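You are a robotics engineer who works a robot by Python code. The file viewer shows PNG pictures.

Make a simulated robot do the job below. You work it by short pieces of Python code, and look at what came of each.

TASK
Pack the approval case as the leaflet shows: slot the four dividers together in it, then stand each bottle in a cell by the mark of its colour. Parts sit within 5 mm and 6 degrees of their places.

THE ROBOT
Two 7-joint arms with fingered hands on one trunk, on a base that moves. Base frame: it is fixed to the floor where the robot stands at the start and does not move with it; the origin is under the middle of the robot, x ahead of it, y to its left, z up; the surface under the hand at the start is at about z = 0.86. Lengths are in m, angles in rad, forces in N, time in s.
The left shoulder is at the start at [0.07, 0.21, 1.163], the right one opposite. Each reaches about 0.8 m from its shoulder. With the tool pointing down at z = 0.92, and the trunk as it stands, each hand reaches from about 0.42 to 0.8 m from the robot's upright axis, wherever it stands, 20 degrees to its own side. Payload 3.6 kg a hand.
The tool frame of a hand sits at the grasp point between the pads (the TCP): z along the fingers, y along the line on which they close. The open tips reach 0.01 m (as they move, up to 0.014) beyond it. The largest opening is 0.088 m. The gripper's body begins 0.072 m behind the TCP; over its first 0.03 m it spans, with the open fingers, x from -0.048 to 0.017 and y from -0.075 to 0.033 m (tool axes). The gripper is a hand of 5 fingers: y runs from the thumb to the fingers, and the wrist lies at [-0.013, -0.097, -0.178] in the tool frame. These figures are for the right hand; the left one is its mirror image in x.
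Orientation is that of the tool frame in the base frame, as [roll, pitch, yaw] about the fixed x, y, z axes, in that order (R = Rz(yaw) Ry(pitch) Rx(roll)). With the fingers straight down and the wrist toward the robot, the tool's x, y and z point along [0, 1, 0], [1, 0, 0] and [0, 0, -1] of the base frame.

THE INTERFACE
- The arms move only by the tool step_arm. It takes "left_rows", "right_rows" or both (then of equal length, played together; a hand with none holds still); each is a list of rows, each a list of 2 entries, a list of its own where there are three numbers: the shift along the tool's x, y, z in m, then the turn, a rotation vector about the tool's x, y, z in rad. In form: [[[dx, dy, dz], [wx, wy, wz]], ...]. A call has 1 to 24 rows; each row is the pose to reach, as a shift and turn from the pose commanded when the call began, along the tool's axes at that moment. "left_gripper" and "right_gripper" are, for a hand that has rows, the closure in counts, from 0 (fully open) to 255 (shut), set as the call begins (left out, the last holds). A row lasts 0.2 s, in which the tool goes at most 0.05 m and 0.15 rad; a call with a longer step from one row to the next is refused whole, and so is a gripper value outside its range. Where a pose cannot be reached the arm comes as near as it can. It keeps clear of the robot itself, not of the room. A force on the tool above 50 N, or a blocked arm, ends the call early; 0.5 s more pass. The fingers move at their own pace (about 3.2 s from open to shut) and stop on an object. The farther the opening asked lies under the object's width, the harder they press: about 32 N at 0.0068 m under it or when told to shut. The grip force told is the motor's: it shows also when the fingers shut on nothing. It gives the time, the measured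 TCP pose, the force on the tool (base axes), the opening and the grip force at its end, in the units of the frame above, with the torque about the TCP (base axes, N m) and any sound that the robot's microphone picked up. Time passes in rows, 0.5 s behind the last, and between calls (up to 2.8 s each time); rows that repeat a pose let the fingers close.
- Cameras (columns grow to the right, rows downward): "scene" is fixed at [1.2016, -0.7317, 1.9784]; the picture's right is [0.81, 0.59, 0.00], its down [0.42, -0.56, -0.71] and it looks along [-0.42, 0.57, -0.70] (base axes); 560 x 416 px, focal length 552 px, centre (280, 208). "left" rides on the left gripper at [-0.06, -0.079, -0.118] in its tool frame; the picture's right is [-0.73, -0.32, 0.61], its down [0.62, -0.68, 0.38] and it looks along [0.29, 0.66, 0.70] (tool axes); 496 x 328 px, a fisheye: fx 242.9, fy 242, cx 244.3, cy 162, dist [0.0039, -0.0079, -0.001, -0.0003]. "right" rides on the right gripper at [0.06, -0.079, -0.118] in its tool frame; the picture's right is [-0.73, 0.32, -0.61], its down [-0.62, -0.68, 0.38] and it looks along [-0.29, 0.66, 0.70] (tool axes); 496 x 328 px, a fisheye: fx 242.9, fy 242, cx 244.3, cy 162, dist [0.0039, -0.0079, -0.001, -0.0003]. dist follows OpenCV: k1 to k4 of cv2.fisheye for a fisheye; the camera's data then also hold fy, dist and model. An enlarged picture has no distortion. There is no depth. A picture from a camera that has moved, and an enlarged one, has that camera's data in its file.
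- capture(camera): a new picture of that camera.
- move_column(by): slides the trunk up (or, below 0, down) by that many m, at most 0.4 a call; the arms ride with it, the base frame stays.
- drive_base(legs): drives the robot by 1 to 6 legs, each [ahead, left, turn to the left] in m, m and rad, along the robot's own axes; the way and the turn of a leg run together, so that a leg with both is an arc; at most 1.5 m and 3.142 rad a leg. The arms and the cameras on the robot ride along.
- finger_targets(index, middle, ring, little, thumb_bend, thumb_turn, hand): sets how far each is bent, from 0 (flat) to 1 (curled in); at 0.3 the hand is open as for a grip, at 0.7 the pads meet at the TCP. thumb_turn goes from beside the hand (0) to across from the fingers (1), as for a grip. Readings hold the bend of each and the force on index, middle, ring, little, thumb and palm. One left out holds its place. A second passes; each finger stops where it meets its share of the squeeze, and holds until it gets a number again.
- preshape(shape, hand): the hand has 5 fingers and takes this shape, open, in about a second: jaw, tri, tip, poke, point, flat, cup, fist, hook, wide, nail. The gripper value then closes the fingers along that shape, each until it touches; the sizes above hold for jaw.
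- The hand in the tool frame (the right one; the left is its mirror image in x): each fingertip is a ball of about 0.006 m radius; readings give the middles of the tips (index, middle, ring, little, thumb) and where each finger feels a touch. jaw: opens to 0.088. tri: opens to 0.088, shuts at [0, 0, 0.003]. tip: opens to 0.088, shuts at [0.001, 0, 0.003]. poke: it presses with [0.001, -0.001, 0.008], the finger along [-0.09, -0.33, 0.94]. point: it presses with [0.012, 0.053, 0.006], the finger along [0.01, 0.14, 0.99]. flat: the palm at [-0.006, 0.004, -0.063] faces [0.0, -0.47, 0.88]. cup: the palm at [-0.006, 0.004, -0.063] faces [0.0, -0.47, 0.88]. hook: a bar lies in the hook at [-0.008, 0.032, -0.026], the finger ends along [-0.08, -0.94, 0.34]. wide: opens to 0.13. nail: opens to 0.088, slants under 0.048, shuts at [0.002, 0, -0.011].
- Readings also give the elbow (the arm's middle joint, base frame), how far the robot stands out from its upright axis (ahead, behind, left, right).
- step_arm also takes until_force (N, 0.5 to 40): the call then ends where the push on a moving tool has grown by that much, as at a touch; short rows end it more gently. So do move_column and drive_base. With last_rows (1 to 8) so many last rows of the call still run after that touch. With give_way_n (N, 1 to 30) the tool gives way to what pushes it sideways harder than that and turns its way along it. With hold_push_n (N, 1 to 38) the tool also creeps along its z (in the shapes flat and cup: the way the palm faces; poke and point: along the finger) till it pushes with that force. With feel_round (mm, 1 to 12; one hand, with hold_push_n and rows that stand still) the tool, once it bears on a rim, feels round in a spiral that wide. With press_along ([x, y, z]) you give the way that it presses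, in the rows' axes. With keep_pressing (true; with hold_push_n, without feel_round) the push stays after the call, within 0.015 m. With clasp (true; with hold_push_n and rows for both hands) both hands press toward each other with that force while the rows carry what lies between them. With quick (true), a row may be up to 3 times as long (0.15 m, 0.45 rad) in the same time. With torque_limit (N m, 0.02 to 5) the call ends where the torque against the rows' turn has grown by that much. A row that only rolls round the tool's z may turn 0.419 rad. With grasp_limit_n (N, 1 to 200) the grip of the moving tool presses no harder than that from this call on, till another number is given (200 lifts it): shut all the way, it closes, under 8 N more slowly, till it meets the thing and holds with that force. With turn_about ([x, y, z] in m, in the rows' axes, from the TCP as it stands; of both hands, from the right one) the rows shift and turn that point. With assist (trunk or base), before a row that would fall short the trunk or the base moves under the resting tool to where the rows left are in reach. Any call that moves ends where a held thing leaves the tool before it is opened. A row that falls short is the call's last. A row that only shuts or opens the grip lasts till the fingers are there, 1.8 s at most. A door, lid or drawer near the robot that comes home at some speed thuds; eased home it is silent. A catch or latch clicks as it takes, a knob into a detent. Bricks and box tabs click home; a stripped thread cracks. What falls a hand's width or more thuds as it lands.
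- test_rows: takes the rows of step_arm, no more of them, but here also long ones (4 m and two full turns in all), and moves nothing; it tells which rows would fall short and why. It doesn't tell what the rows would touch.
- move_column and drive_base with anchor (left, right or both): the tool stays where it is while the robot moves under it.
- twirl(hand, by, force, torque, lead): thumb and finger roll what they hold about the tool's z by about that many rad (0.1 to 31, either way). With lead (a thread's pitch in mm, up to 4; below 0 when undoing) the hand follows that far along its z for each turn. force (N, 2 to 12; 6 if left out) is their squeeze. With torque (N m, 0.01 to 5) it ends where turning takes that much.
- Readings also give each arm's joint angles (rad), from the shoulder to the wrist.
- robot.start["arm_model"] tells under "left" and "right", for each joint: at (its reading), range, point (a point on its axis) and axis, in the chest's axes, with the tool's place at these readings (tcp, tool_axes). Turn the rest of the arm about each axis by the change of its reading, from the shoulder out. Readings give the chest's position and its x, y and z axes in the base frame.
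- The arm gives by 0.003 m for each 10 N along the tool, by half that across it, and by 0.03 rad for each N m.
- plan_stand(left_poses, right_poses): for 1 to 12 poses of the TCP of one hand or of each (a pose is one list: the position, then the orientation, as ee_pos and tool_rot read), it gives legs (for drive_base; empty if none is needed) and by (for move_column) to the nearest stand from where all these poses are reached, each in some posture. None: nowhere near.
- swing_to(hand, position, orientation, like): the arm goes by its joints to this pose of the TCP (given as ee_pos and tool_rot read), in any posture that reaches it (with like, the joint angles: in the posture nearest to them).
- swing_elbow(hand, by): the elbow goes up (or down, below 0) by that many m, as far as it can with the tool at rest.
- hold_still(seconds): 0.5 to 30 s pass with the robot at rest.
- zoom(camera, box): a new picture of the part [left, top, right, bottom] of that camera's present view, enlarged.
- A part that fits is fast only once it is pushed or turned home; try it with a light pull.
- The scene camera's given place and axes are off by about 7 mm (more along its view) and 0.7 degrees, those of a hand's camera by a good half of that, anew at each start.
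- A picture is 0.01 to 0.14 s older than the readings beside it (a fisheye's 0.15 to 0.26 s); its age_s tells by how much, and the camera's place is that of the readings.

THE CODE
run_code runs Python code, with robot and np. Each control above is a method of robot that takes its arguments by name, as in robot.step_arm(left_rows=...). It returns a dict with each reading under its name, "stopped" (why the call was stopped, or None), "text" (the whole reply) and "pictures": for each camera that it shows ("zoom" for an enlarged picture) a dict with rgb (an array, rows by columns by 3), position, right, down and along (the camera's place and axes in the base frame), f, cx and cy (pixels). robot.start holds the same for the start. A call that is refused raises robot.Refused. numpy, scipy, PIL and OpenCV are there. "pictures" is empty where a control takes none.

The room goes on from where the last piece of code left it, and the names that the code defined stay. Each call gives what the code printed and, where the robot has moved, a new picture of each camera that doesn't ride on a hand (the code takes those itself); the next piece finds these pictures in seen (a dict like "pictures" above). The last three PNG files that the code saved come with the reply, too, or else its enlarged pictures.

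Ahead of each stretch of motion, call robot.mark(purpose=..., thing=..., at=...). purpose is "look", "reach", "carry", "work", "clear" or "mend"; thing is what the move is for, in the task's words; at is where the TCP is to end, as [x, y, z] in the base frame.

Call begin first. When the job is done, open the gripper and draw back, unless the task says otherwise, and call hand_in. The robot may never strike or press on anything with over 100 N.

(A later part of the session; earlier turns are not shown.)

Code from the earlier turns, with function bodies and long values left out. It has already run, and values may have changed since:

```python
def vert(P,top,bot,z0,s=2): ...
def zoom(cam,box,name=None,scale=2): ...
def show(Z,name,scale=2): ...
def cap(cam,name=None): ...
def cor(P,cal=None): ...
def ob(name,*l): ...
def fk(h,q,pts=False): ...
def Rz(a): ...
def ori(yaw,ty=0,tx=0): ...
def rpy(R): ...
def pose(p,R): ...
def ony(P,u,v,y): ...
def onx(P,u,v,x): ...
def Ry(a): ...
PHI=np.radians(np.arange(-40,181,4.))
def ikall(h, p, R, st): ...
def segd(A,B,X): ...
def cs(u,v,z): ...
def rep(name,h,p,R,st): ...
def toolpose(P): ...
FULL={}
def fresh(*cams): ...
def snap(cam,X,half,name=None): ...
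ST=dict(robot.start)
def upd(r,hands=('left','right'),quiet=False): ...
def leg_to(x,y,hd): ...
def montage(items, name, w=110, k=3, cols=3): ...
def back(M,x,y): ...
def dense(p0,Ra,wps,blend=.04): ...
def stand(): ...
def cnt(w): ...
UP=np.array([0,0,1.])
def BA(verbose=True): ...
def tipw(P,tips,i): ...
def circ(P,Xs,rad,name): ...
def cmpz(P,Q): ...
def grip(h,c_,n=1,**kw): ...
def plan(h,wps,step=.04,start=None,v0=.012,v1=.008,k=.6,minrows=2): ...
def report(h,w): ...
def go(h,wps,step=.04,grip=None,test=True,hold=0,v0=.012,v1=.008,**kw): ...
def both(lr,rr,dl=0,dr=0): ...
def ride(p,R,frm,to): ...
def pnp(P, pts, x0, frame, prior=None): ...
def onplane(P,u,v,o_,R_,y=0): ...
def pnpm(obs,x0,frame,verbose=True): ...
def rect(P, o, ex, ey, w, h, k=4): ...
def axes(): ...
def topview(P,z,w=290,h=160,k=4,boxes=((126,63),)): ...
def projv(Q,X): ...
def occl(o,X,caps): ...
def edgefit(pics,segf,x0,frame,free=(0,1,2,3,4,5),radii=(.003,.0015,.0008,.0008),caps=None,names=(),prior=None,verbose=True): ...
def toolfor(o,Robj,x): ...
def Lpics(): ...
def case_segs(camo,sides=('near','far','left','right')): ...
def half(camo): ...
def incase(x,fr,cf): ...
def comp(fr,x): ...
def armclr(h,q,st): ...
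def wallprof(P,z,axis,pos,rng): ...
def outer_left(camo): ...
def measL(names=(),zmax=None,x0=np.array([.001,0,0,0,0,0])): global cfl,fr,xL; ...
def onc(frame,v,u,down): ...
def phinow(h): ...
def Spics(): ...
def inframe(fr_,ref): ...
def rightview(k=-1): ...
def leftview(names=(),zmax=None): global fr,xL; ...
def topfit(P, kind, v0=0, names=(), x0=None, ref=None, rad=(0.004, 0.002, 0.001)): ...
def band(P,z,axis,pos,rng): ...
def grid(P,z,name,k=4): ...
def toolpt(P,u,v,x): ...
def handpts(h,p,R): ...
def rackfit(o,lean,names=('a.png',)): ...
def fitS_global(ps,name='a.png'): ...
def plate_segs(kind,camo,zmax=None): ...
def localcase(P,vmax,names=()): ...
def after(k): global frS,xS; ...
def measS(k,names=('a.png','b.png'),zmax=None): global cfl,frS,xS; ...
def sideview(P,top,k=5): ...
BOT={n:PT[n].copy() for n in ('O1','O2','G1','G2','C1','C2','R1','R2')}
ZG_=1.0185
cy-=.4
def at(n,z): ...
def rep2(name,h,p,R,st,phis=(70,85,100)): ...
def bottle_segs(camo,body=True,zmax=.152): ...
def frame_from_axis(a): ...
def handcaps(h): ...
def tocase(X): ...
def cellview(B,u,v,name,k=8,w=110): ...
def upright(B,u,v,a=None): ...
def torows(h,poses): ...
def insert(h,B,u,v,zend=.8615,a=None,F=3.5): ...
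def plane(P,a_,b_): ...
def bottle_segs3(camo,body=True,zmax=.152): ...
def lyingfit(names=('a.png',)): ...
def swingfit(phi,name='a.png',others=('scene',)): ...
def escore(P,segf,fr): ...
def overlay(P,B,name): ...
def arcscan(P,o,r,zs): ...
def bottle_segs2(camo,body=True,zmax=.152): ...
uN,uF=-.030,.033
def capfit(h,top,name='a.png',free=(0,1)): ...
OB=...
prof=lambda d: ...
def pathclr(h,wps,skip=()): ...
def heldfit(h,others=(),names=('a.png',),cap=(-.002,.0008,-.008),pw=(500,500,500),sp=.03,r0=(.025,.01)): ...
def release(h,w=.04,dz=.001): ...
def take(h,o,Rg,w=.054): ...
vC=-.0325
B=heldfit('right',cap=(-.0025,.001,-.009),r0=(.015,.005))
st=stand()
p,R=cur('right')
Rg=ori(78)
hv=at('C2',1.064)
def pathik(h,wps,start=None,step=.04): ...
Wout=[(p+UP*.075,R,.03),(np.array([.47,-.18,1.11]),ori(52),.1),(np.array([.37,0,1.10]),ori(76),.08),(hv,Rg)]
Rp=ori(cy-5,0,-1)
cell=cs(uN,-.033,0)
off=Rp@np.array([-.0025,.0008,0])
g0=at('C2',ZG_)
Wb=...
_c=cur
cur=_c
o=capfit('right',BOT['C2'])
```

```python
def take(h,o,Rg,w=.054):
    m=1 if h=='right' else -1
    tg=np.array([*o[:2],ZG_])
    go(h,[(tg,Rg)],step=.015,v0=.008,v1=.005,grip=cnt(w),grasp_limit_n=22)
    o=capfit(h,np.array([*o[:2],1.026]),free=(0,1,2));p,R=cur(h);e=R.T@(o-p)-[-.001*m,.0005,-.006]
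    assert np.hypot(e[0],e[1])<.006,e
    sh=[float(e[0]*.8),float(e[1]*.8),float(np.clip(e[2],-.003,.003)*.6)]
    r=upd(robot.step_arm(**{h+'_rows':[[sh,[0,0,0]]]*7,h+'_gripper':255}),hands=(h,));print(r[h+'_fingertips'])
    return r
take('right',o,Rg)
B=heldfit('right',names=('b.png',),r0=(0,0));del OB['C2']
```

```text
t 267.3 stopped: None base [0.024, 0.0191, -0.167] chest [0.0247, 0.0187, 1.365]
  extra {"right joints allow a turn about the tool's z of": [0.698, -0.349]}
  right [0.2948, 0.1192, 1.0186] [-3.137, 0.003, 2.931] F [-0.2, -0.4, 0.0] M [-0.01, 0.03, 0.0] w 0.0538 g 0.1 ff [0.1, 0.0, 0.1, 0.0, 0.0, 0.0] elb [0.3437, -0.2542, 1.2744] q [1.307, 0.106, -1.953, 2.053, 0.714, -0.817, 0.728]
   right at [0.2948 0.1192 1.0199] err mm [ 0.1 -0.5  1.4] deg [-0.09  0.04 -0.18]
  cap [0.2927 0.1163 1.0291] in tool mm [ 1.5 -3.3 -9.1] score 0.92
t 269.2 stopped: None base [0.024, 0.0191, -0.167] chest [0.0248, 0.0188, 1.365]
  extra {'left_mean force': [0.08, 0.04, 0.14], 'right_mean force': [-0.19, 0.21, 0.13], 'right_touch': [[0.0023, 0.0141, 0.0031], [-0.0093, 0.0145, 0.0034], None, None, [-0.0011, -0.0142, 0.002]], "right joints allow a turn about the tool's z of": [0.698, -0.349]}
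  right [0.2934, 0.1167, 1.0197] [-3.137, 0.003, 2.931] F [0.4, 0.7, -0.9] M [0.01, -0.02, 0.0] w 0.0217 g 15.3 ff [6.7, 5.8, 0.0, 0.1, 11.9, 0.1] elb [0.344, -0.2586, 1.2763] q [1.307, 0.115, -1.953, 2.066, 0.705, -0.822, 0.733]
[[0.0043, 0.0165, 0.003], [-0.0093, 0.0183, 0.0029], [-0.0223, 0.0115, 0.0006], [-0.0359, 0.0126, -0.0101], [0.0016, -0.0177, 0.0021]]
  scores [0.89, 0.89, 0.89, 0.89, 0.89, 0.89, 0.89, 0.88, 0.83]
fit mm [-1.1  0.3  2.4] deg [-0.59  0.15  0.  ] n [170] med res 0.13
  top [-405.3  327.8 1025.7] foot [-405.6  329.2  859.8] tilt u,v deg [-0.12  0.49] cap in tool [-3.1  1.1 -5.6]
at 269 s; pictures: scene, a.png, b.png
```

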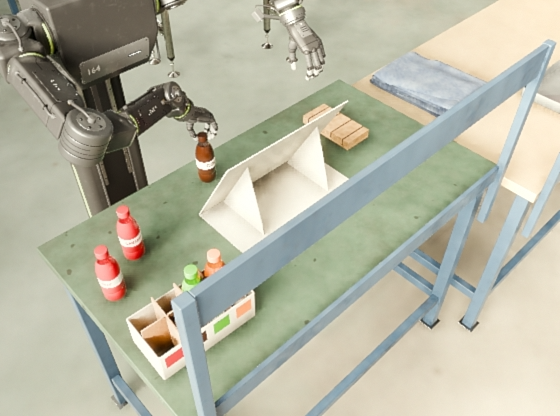

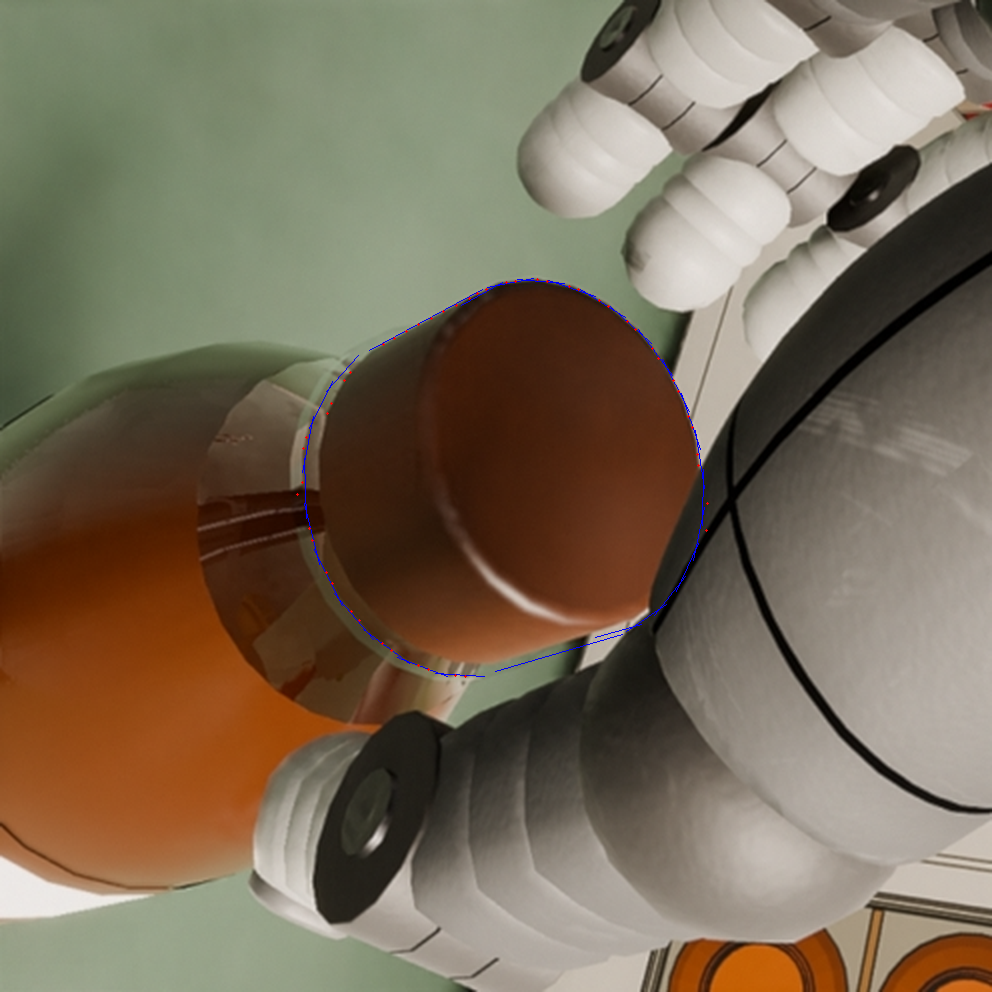

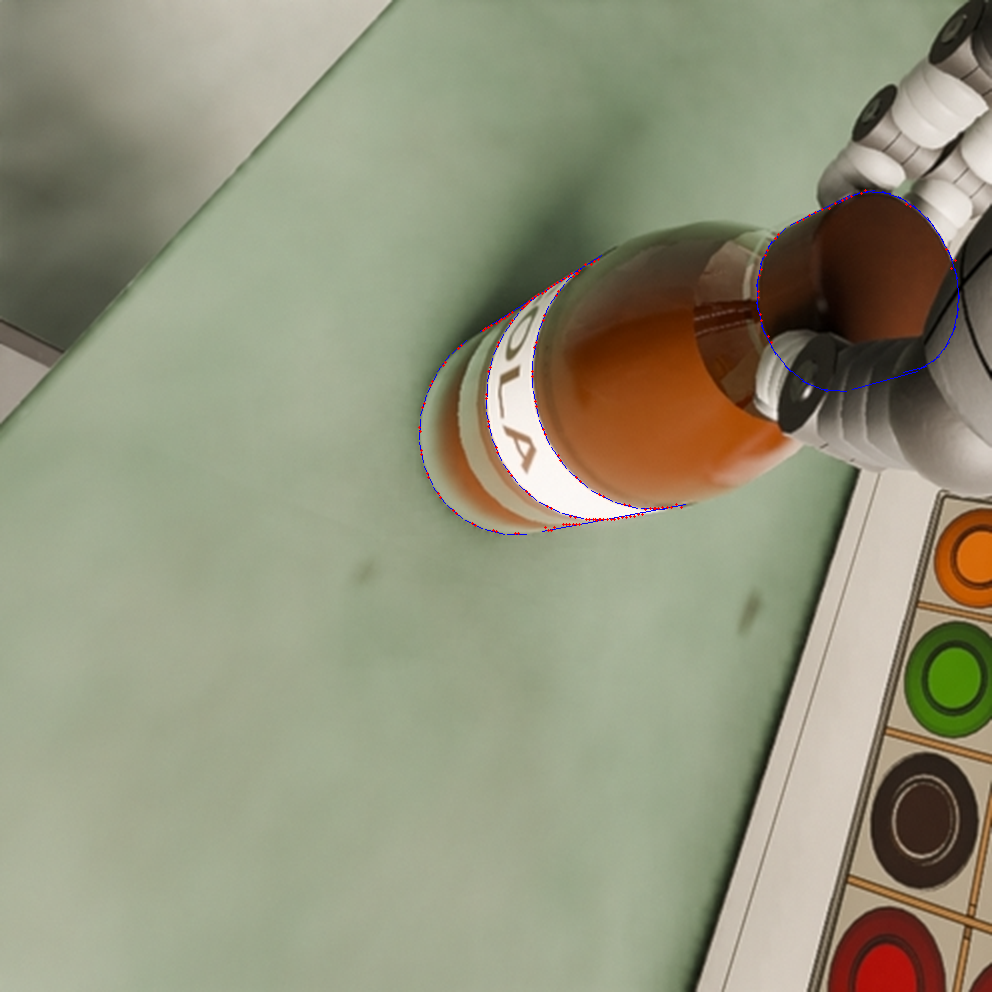

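```python
p,R=cur('right');Rp=ori(cy-5,0,-.5);off=Rp@np.array([-.003,.001,0])
Wb=[(p+[.003,-.005,.075],Rg,.04),(np.array([.37,-.03,1.165]),ori(74),.08),(np.array([.46,-.19,1.182]),ori(40),.08),(cs(-.10,-.045,1.178),ori(cy+3,0,-.5),.04),(cell-off+UP*1.151,Rp)]
print(pathclr('right',Wb))
robot.mark(purpose='carry',thing='cola bottle',at=[float(cell[0]),float(cell[1]),1.023])
go('right',Wb,step=.04,v0=.008,v1=.005);print(ST['right_fingertips'])
B=heldfit('right',cap=(-.003,.001,-.0056),r0=(.01,.005));cellview(B,uN,-.033,'b.png')
```

```text
{'G2': 0.039, 'O1': 0.075, 'O2': 0.091, 'R1': 0.068, 'R2': 0.071, 'G1': 0.011, 'C1': 0.015, 'case': 0.018, 'leaf': 0.046}
t 274.6 stopped: None base [0.024, 0.0191, -0.167] chest [0.0241, 0.0173, 1.3617]
  extra {'right_touch': [[0.0023, 0.014, 0.003], [-0.0089, 0.0145, 0.0045], None, None, [-0.001, -0.0143, 0.0019]], "right joints allow a turn about the tool's z of": [1.396, -1.745]}
  right [0.589, -0.311, 1.1501] [3.136, -0.006, 1.276] F [-0.3, 0.2, -3.3] M [0.02, -0.04, 0.0] w 0.0188 g 21.7 ff [10.3, 8.3, 0.0, 0.0, 16.9, 0.0] elb [0.2398, -0.446, 1.3841] q [1.719, 0.838, -1.883, 1.677, 1.038, -1.026, 1.18]
   right at [ 0.5883 -0.3112  1.149 ] err mm [ 0.4 -1.3 -2. ] deg [ 0.21 -0.01  0.06]
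[[0.0038, 0.0166, 0.0034], [-0.0102, 0.0168, 0.0036], [-0.0225, 0.011, 0.0007], [-0.0359, 0.0111, -0.0103], [0.0001, -0.0171, 0.0014]]
  scores [0.89, 0.89, 0.89, 0.89, 0.89, 0.88, 0.87, 0.65, 0.62]
fit mm [-0.9 -0.  -0.2] deg [0.25 0.22 0.  ] n [166] med res 0.11
  top [ -29.5  -35.1 1154.8] foot [-28.9 -33.9 988.8] tilt u,v deg [0.23 0.4 ] cap in tool [-3.9  1.  -5.8]
at 275 s; pictures: scene, a.png, b.png
```

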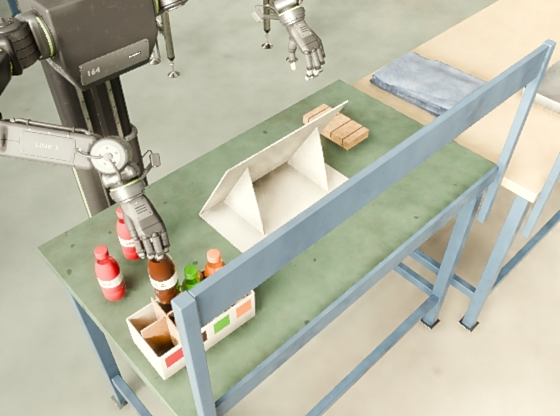

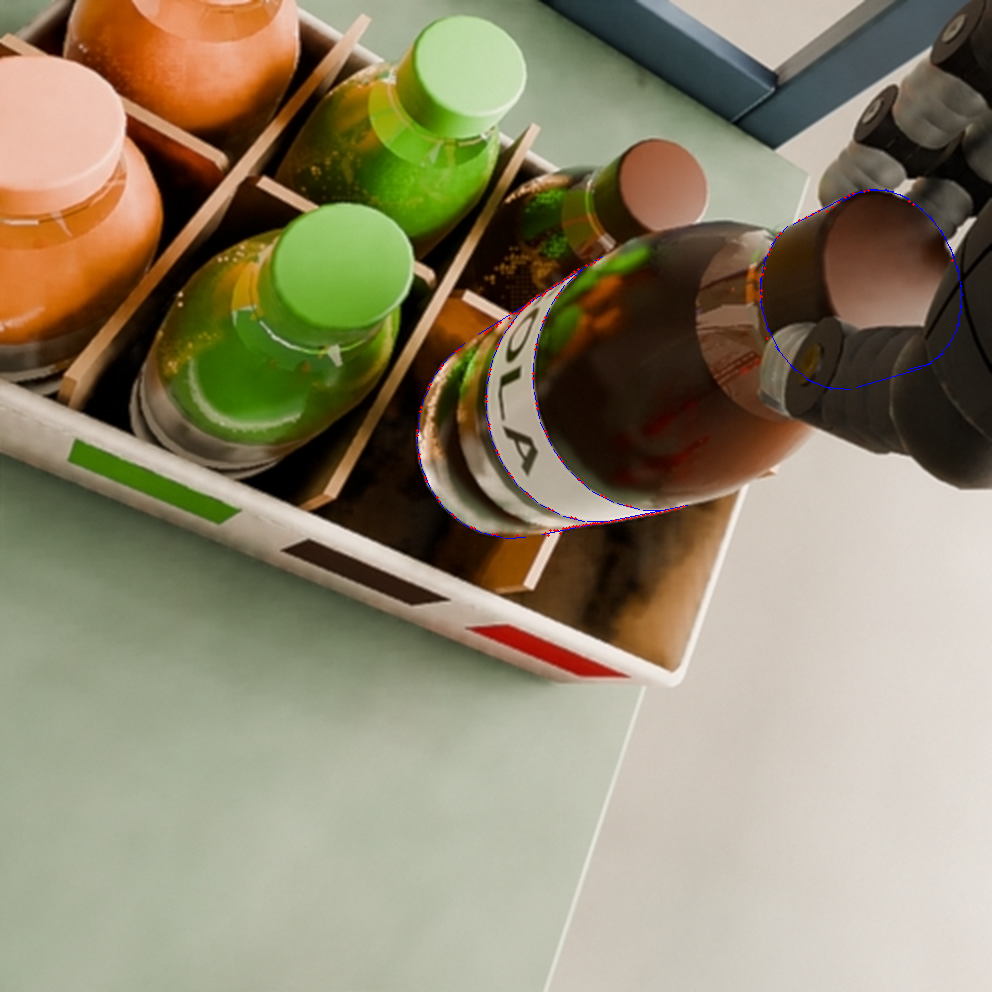

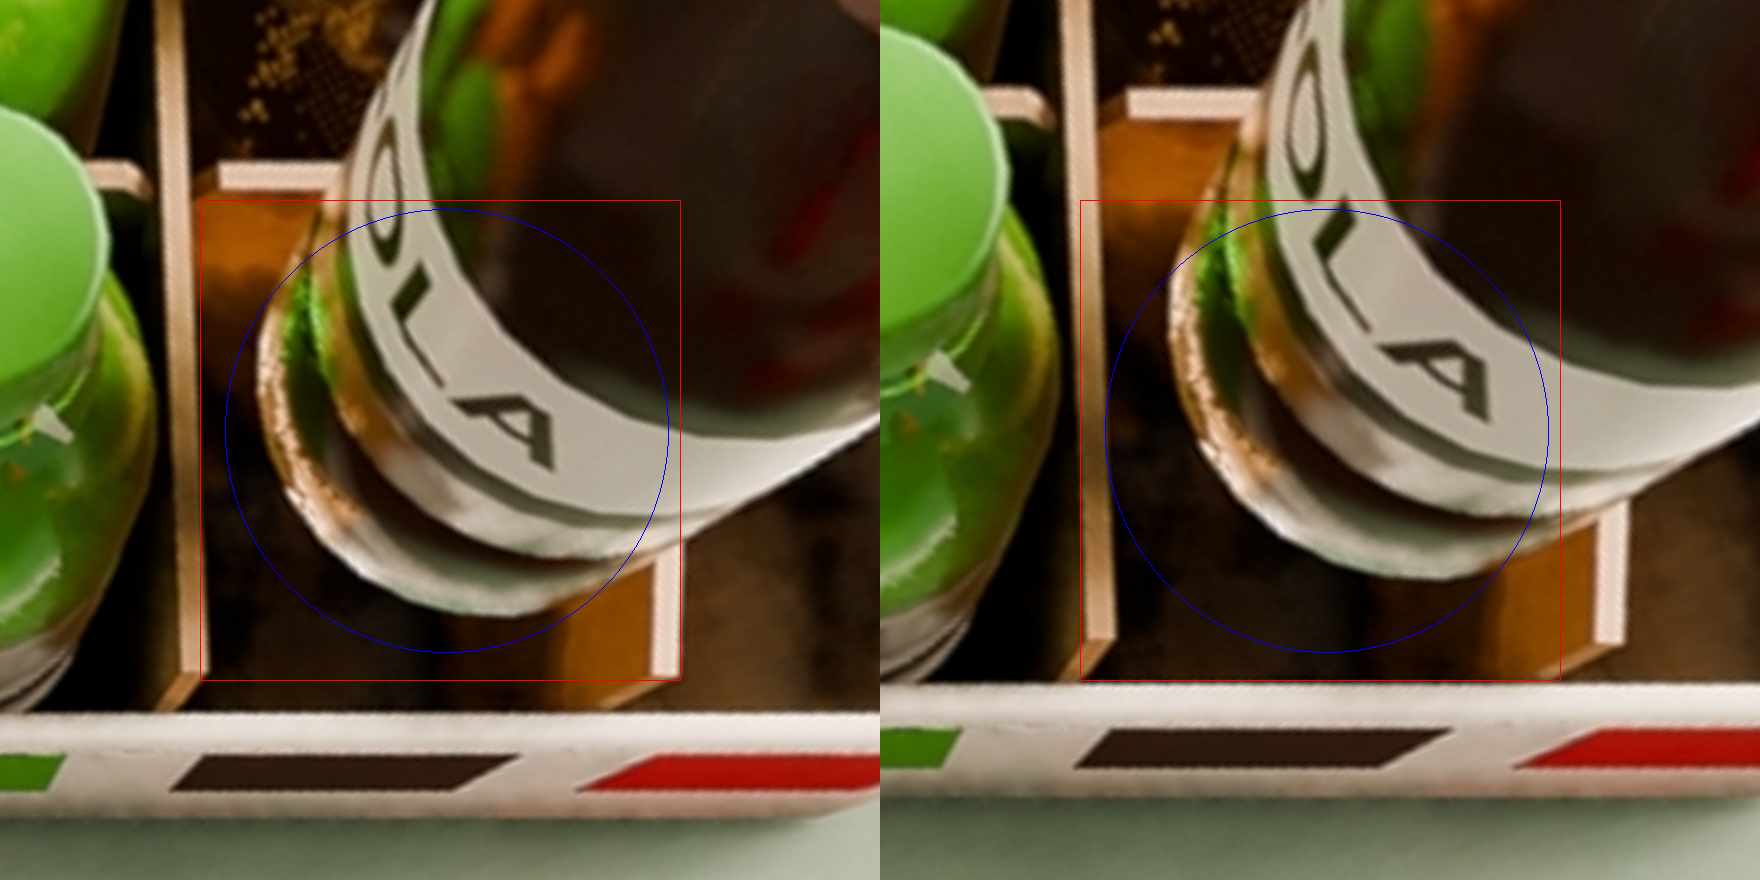

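```python
r=insert('right',B,-.0296,-.0318,zend=.862)
fresh('scene','left','right');p,R=cur('right');snap('right',p-UP*.04,.1,'a.png');snap('scene',cs(0,0,.98),.15,'c.png')
st=stand();vR=-.0953
for yw in (cy,10,30):
    for z in (1.15,1.02): rep('far R %d'%yw,'right',cs(uF,vR,z),ori(yw),st)
for yw in (cy,10,30):
    for z in (1.02,1.1): rep('R2 %d'%yw,'right',at('R2',z),ori(yw),st)
for yw in (50,65,78):
    for z in (1.02,1.07): rep('R1 %d'%yw,'right',at('R1',z),ori(yw),st)
```

```text
t 281.0 stopped: None base [0.024, 0.0191, -0.167] chest [0.0244, 0.0179, 1.3606]
  extra {'right_touch': [[0.0034, 0.0128, 0.0035], [-0.0078, 0.0141, 0.0035], None, None, [-0.0025, -0.0136, 0.0018]], "right joints allow a turn about the tool's z of": [1.571, -0.524]}
  right [0.5902, -0.3061, 1.0237] [3.141, 0.003, 1.276] F [-0.4, -0.3, -0.8] M [0.02, -0.04, 0.02] w 0.0187 g 22.2 ff [11.5, 9.9, 0.0, 0.0, 17.8, 0.1] elb [0.2645, -0.4276, 1.3297] q [1.491, 0.74, -1.962, 1.534, 0.808, -0.848, 1.354]
   right at [ 0.5908 -0.3071  1.0245] err mm [1.8 0.9 2.3] deg [0.05 0.11 0.06]
far R -11  d=0.52 mg 0.58 | phi 40..132 Ez 1.23..1.45 clr 0.389
far R -11  d=0.54 mg 0.75 | phi -40..140 Ez 1.15..1.37 clr 0.273
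far R 10   d=0.53 mg 0.67 | phi 32..132 Ez 1.23..1.44 clr 0.407
far R 10   d=0.56 mg 0.83 | phi -40..140 Ez 1.17..1.36 clr 0.297
far R 30   d=0.56 mg 0.57 | phi 36..132 Ez 1.26..1.42 clr 0.424
far R 30   d=0.58 mg 0.64 | phi -40..128 Ez 1.21..1.32 clr 0.331
R2 -11     d=0.32 mg 0.31 | phi 40..116 Ez 1.10..1.37 clr 0.374
R2 -11     d=0.29 mg 0.19 | phi 68..108 Ez 1.22..1.39 clr 0.398
R2 10      d=0.34 mg 0.39 | phi 36..116 Ez 1.10..1.37 clr 0.401
R2 10      d=0.31 mg 0.27 | phi 52..104 Ez 1.16..1.38 clr 0.423
R2 30      d=0.37 mg 0.50 | phi 40..116 Ez 1.11..1.37 clr 0.418
R2 30      d=0.34 mg 0.39 | phi 52..104 Ez 1.17..1.37 clr 0.439
R1 50      d=0.31 mg 0.24 | phi 44..116 Ez 1.11..1.37 clr 0.359
R1 50      d=0.28 mg 0.15 | phi 52..112 Ez 1.15..1.39 clr 0.374
R1 65      d=0.33 mg 0.33 | phi 52..120 Ez 1.14..1.38 clr 0.354
R1 65      d=0.31 mg 0.24 | phi 56..112 Ez 1.16..1.39 clr 0.368
R1 78      d=0.35 mg 0.41 | phi 56..120 Ez 1.15..1.38 clr 0.345
R1 78      d=0.33 mg 0.32 | phi 60..116 Ez 1.18..1.40 clr 0.359
at 281 s; pictures: scene, a.png, c.png
```

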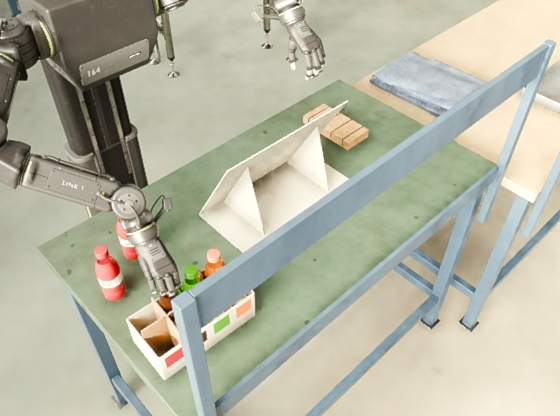

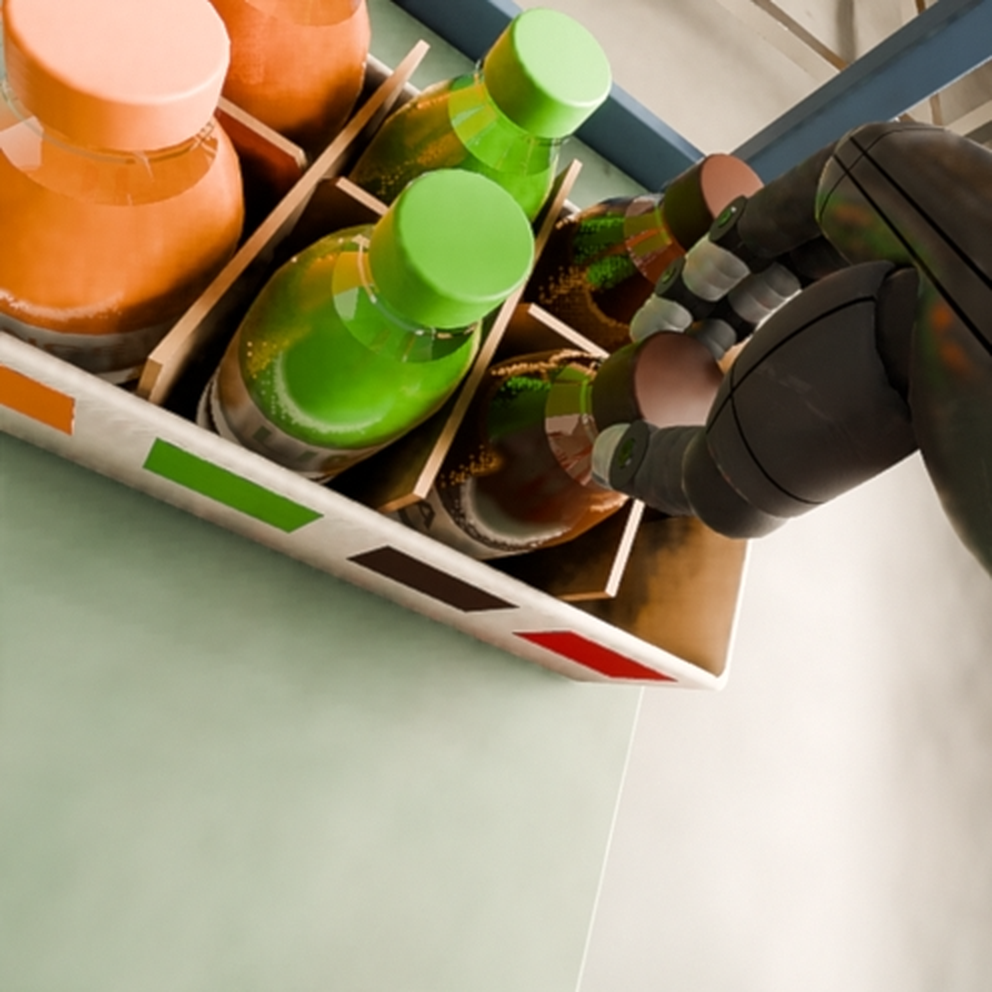

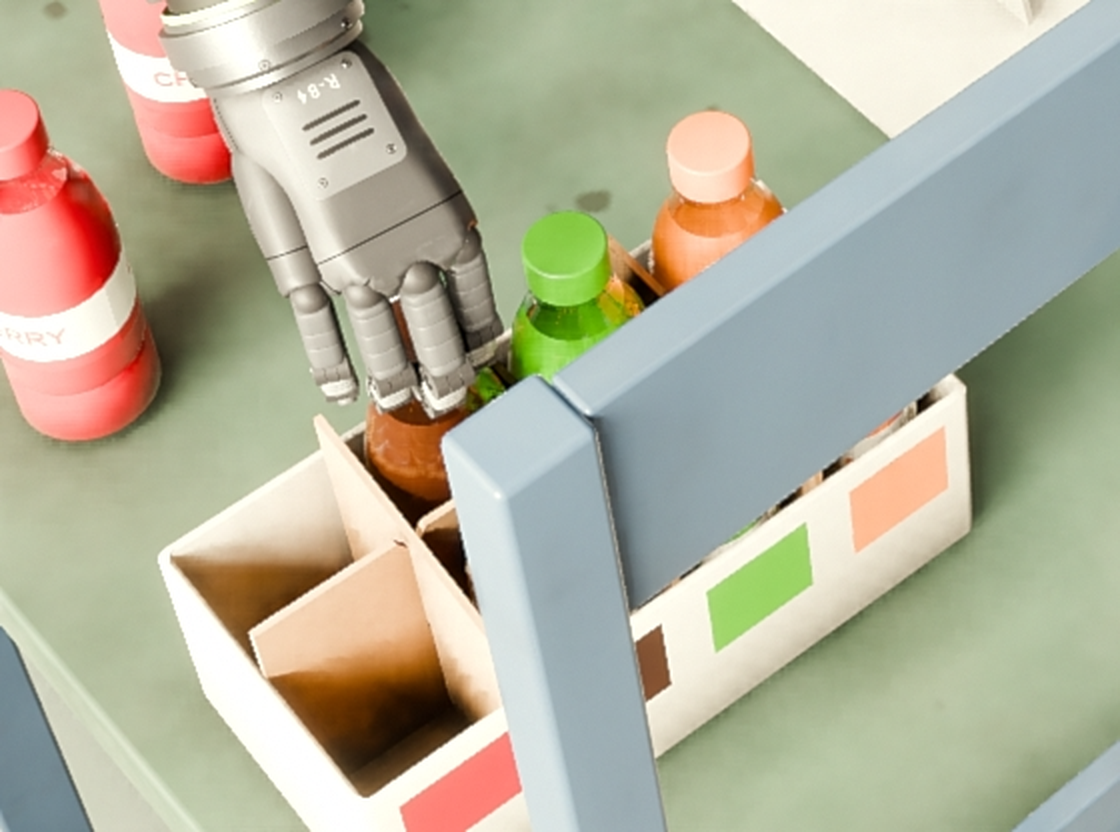

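```python
p,R=cur('right');OB['C2']=cs(uN,-.032,1.029)
robot.mark(purpose='clear',thing='cola bottle',at=list(map(float,p+UP*.05)))
release('right')
robot.mark(purpose='reach',thing='red bottle',at=list(map(float,at('R2',ZG_))))
Rg=ori(15);hv=at('R2',1.064)+[-.002,.003,0]
go('right',[(p+UP*.06,R,.022),(hv+[.04,0,.018],ori(8),.03),(hv,Rg)],step=.03,v0=.007,v1=.006,grip=cnt(.05))
o=capfit('right',BOT['R2']);show(FULL['right'],'b.png')
```

```text
t 283.0 stopped: None base [0.024, 0.0191, -0.167] chest [0.0241, 0.018, 1.3605]
  extra {'left_mean force': [0.0, -0.06, 0.04], 'right_mean force': [0.03, -0.02, 0.05], "right joints allow a turn about the tool's z of": [1.571, -0.524]}
  right [0.5903, -0.3077, 1.022] [3.141, 0.005, 1.276] F [0.3, -0.1, 0.8] M [-0.01, 0.02, -0.01] w 0.039 g 0.1 ff [0.0, 0.0, 0.0, 0.1, 0.1, 0.0] elb [0.2633, -0.4283, 1.3273] q [1.487, 0.74, -1.962, 1.531, 0.806, -0.845, 1.354]
[[0.0046, 0.0264, 0.0041], [-0.0097, 0.0251, 0.0035], [-0.0235, 0.0266, 0.0003], [-0.0359, 0.0287, -0.0095], [0.0005, -0.0266, 0.0016]] None
t 285.8 stopped: None base [0.024, 0.0191, -0.167] chest [0.0233, 0.0179, 1.3642]
  extra {"right joints allow a turn about the tool's z of": [2.269, -0.175]}
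  right [0.3991, -0.332, 1.0616] [3.136, -0.003, 1.834] F [0.0, -0.1, -0.5] M [-0.01, 0.03, 0.02] w 0.0492 g 0.1 ff [0.1, 0.0, 0.0, 0.1, 0.0, 0.1] elb [0.0702, -0.5096, 1.3538] q [1.658, 1.426, -2.121, 2.187, 0.901, -0.609, 0.642]
   right at [ 0.3969 -0.3305  1.0632] err mm [-2.4  2.4 -0.8] deg [ 0.42 -0.41  0.01]
  cap [ 0.3981 -0.3317  1.026 ] in tool mm [-1.6  0.6 37.2] score 0.96
at 286 s; pictures: scene, a.png, b.png
```

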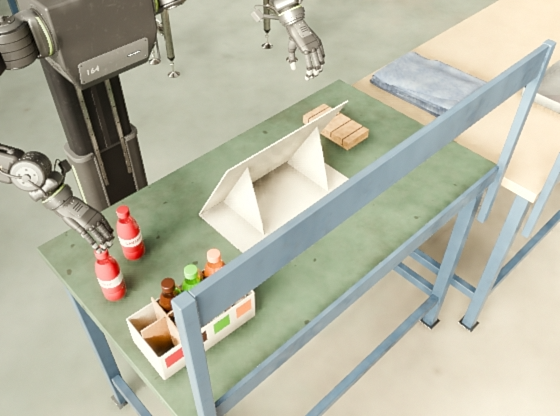

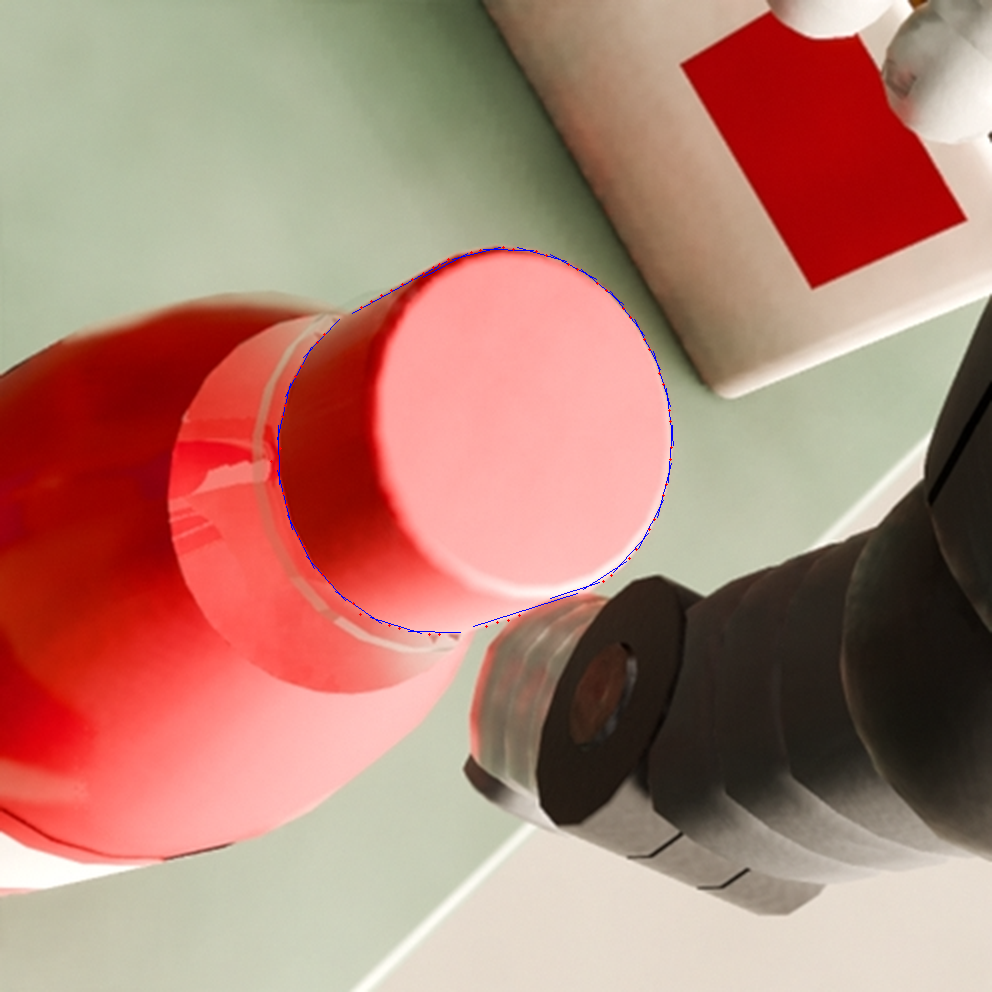

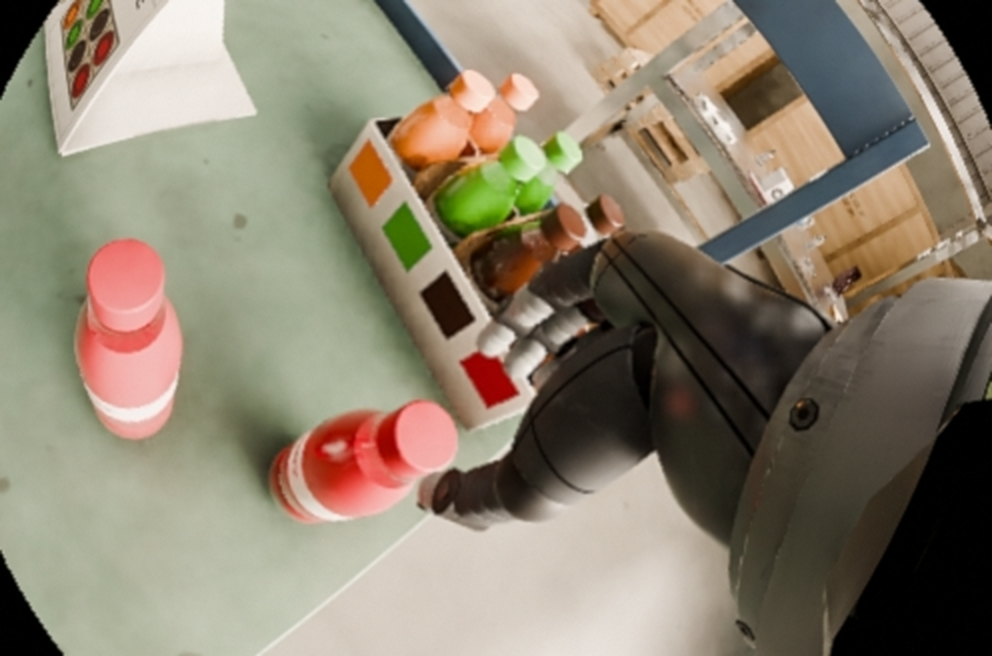

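```python
take('right',o,Rg)
B=heldfit('right',names=('b.png',),r0=(0,0));del OB['R2']
vR=-.094;Rp=ori(cy,0,-.7);cell=cs(uF+.001,vR,0);p,R=cur('right');ct=R.T@(B['o']-p);off=Rp@np.array([ct[0],ct[1],0])
W=[(p+[.025,-.004,.10],ori(12),.05),(cs(-.075,-.105,1.19),Rp,.04),(cs(0,-.103,1.175),Rp,.02),(cell-off+UP*(1.157+ct[2]),Rp)]
print(pathclr('right',W));pathik('right',W,step=.03)
```

```text
t 287.0 stopped: None base [0.024, 0.0191, -0.167] chest [0.0235, 0.0178, 1.3642]
  extra {"right joints allow a turn about the tool's z of": [1.047, -0.175]}
  right [0.3993, -0.3346, 1.0174] [-3.137, -0.002, 1.835] F [0.6, -0.6, 0.0] M [0.02, 0.0, 0.0] w 0.053 g 0.1 ff [0.0, 0.0, 0.0, 0.1, 0.0, 0.1] elb [0.0946, -0.5041, 1.3479] q [1.527, 1.353, -2.128, 2.098, 0.731, -0.518, 0.773]
   right at [ 0.4005 -0.3348  1.0179] err mm [ 2.4 -3.1 -0.6] deg [0.01 0.1  0.12]
  cap [ 0.4009 -0.3334  1.0217] in tool mm [ 1.2  0.7 -3.8] score 0.97
t 288.8 stopped: None base [0.024, 0.0191, -0.167] chest [0.0238, 0.0176, 1.3642]
  extra {'left_mean force': [-0.05, 0.02, 0.01], 'right_mean force': [0.28, 0.12, 0.29], 'right_touch': [[0.0049, 0.014, 0.0032], [-0.0083, 0.0126, 0.0032], None, None, [0.0007, -0.0137, 0.0022]], "right joints allow a turn about the tool's z of": [1.047, -0.175]}
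  right [0.4009, -0.3343, 1.0154] [-3.137, -0.002, 1.835] F [-0.2, -0.3, -0.5] M [0.01, -0.02, 0.02] w 0.0208 g 22.1 ff [12.5, 6.4, 0.0, 0.0, 18.6, 0.0] elb [0.0956, -0.5074, 1.3444] q [1.517, 1.349, -2.124, 2.098, 0.714, -0.518, 0.791]
[[0.0054, 0.0171, 0.0032], [-0.0094, 0.0168, 0.0032], [-0.0224, 0.0114, 0.0008], [-0.0354, 0.0131, -0.01], [-0.0002, -0.0178, 0.0028]]
  scores [0.91, 0.91, 0.91, 0.91, 0.91, 0.91, 0.91, 0.77, 0.58]
fit mm [ 2.1 -0.2 -1.9] deg [-0.05 -0.33  0.  ] n [181] med res 0.1
  top [-209.3  -91.2 1025.3] foot [-209.1  -91.9  859.3] tilt u,v deg [ 0.04 -0.23] cap in tool [ 0.1  0.6 -9.9]
{'G2': 0.075, 'O1': 0.149, 'O2': 0.138, 'R1': 0.07, 'G1': 0.089, 'C1': 0.012, 'C2': 0.027, 'case': 0.014, 'leaf': 0.283}
15 ['0.35(36-116)', '0.34(40-112)', '0.34(48-112)', '0.34(52-108)', '0.34(56-108)', '0.35(59-108)', '0.37(59-112)', '0.38(64-116)', '0.40(64-116)', '0.43(64-119)', '0.46(59-124)', '0.48(52-128)', '0.50(44-132)', '0.51(40-132)', '0.52(36-132)']
at 289 s; pictures: scene, a.png, b.png
```

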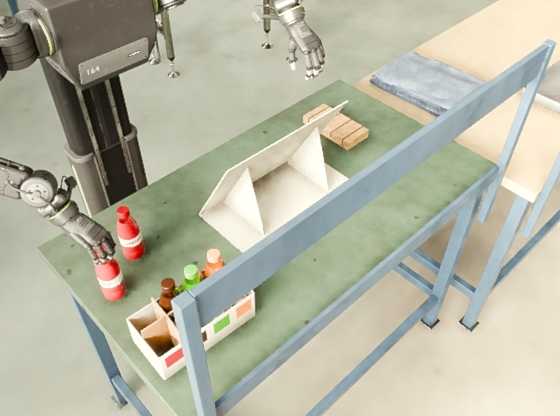

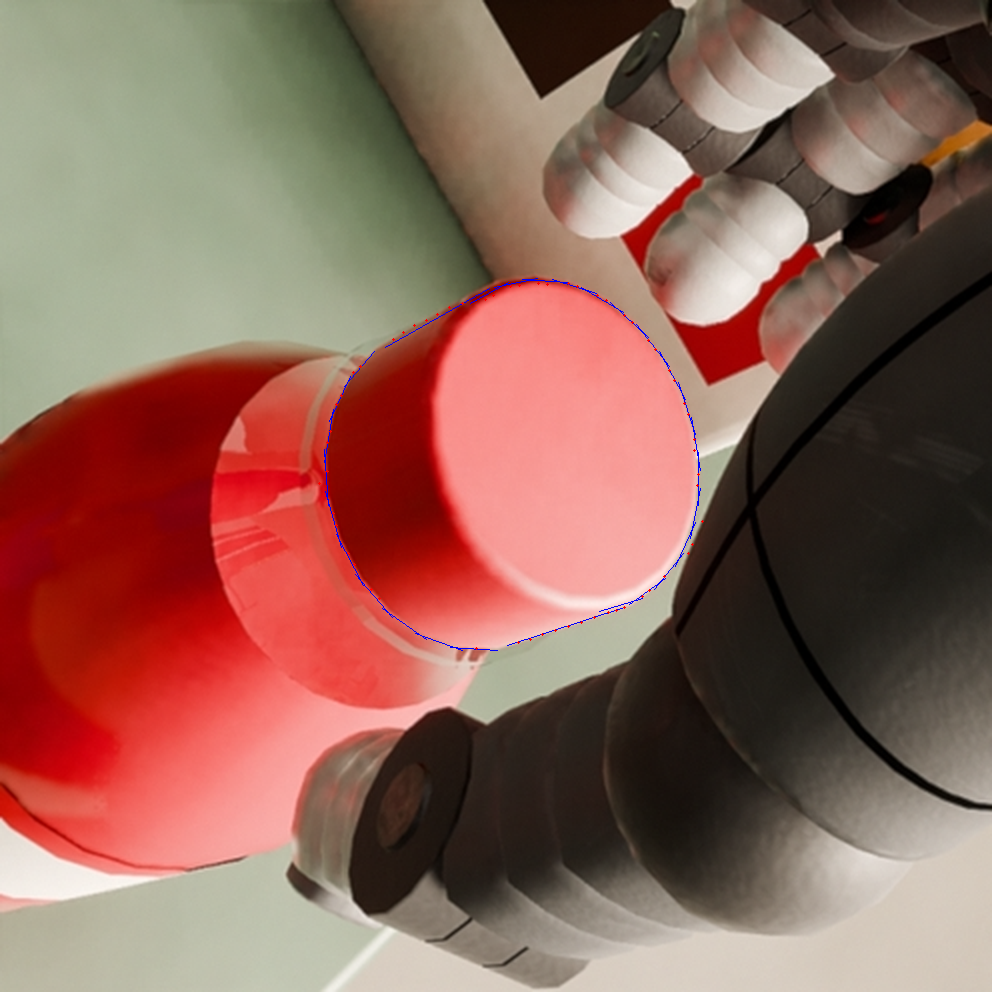

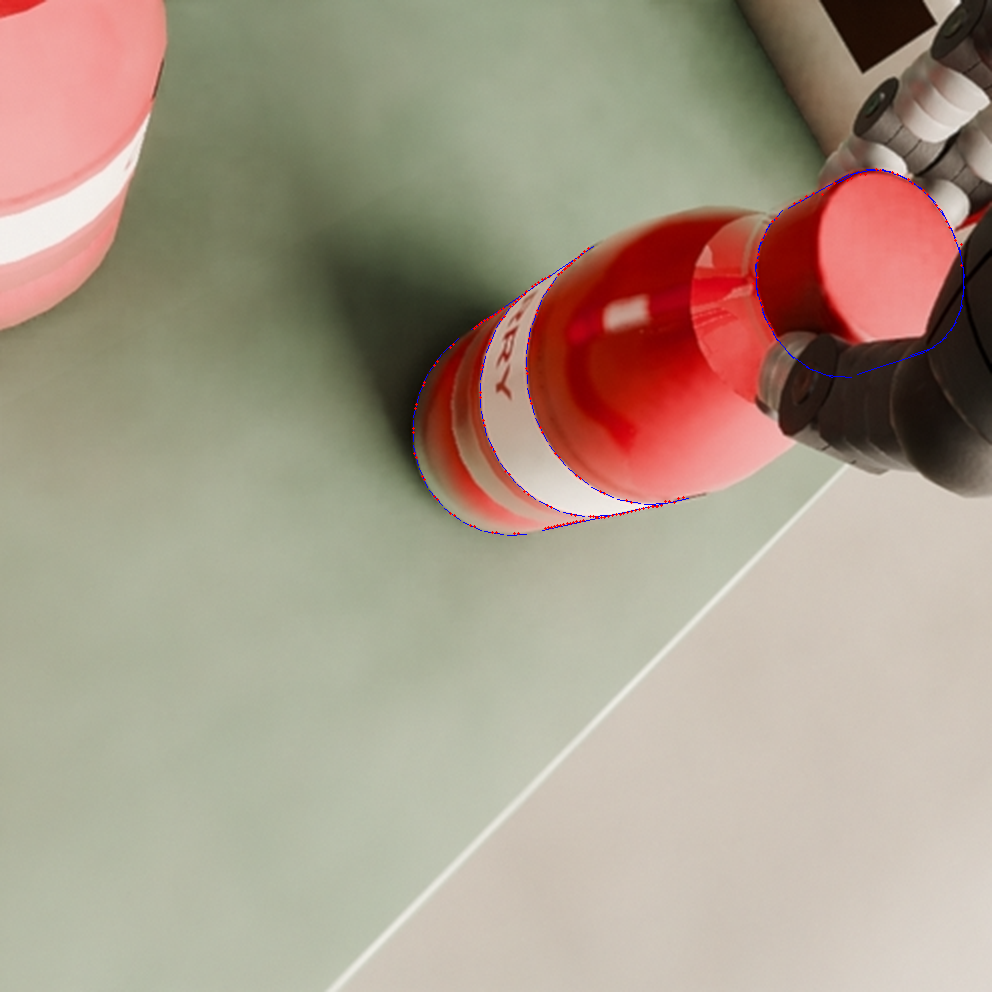

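```python
robot.mark(purpose='carry',thing='red bottle',at=[float(cell[0]),float(cell[1]),1.02])
go('right',W,step=.03,v0=.008,v1=.005,hold=1);print(ST['right_fingertips'])
B=heldfit('right',cap=tuple(ct),r0=(.01,0));cellview(B,uF,vR,'b.png')
```

```text
t 292.3 stopped: None base [0.024, 0.0191, -0.167] chest [0.0256, 0.017, 1.364]
  extra {'right_touch': [[0.0042, 0.015, 0.0041], [-0.0082, 0.0131, 0.0032], None, None, [0.0019, -0.0138, 0.002]], "right joints allow a turn about the tool's z of": [1.396, -1.047]}
  right [0.6393, -0.3841, 1.1461] [3.132, 0.01, 1.365] F [0.1, 0.0, -2.8] M [-0.02, 0.04, 0.0] w 0.019 g 21.9 ff [13.0, 6.9, 0.1, 0.0, 19.7, 0.1] elb [0.2578, -0.4335, 1.3852] q [1.7, 0.782, -1.923, 1.293, 1.293, -0.806, 0.733]
   right at [ 0.6382 -0.3857  1.1465] err mm [ 0.9  0.2 -0.6] deg [-0.5  -0.04  0.09]
[[0.0052, 0.0176, 0.0042], [-0.0102, 0.0164, 0.003], [-0.0218, 0.0095, 0.0007], [-0.035, 0.0115, -0.01], [0.0009, -0.0175, 0.0022]]
  scores [0.83, 0.83, 0.83, 0.83, 0.83, 0.83, 0.83, 0.83, 0.83]
fit mm [0.2 0.8 0.6] deg [ 0.83 -0.06  0.  ] n [175] med res 0.09
  top [  35.5  -93.3 1155.8] foot [ 35.5 -94.9 989.8] tilt u,v deg [ 0.01 -0.54] cap in tool [ 0.2  1.4 -9.3]
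at 292 s; pictures: scene, a.png, b.png
```

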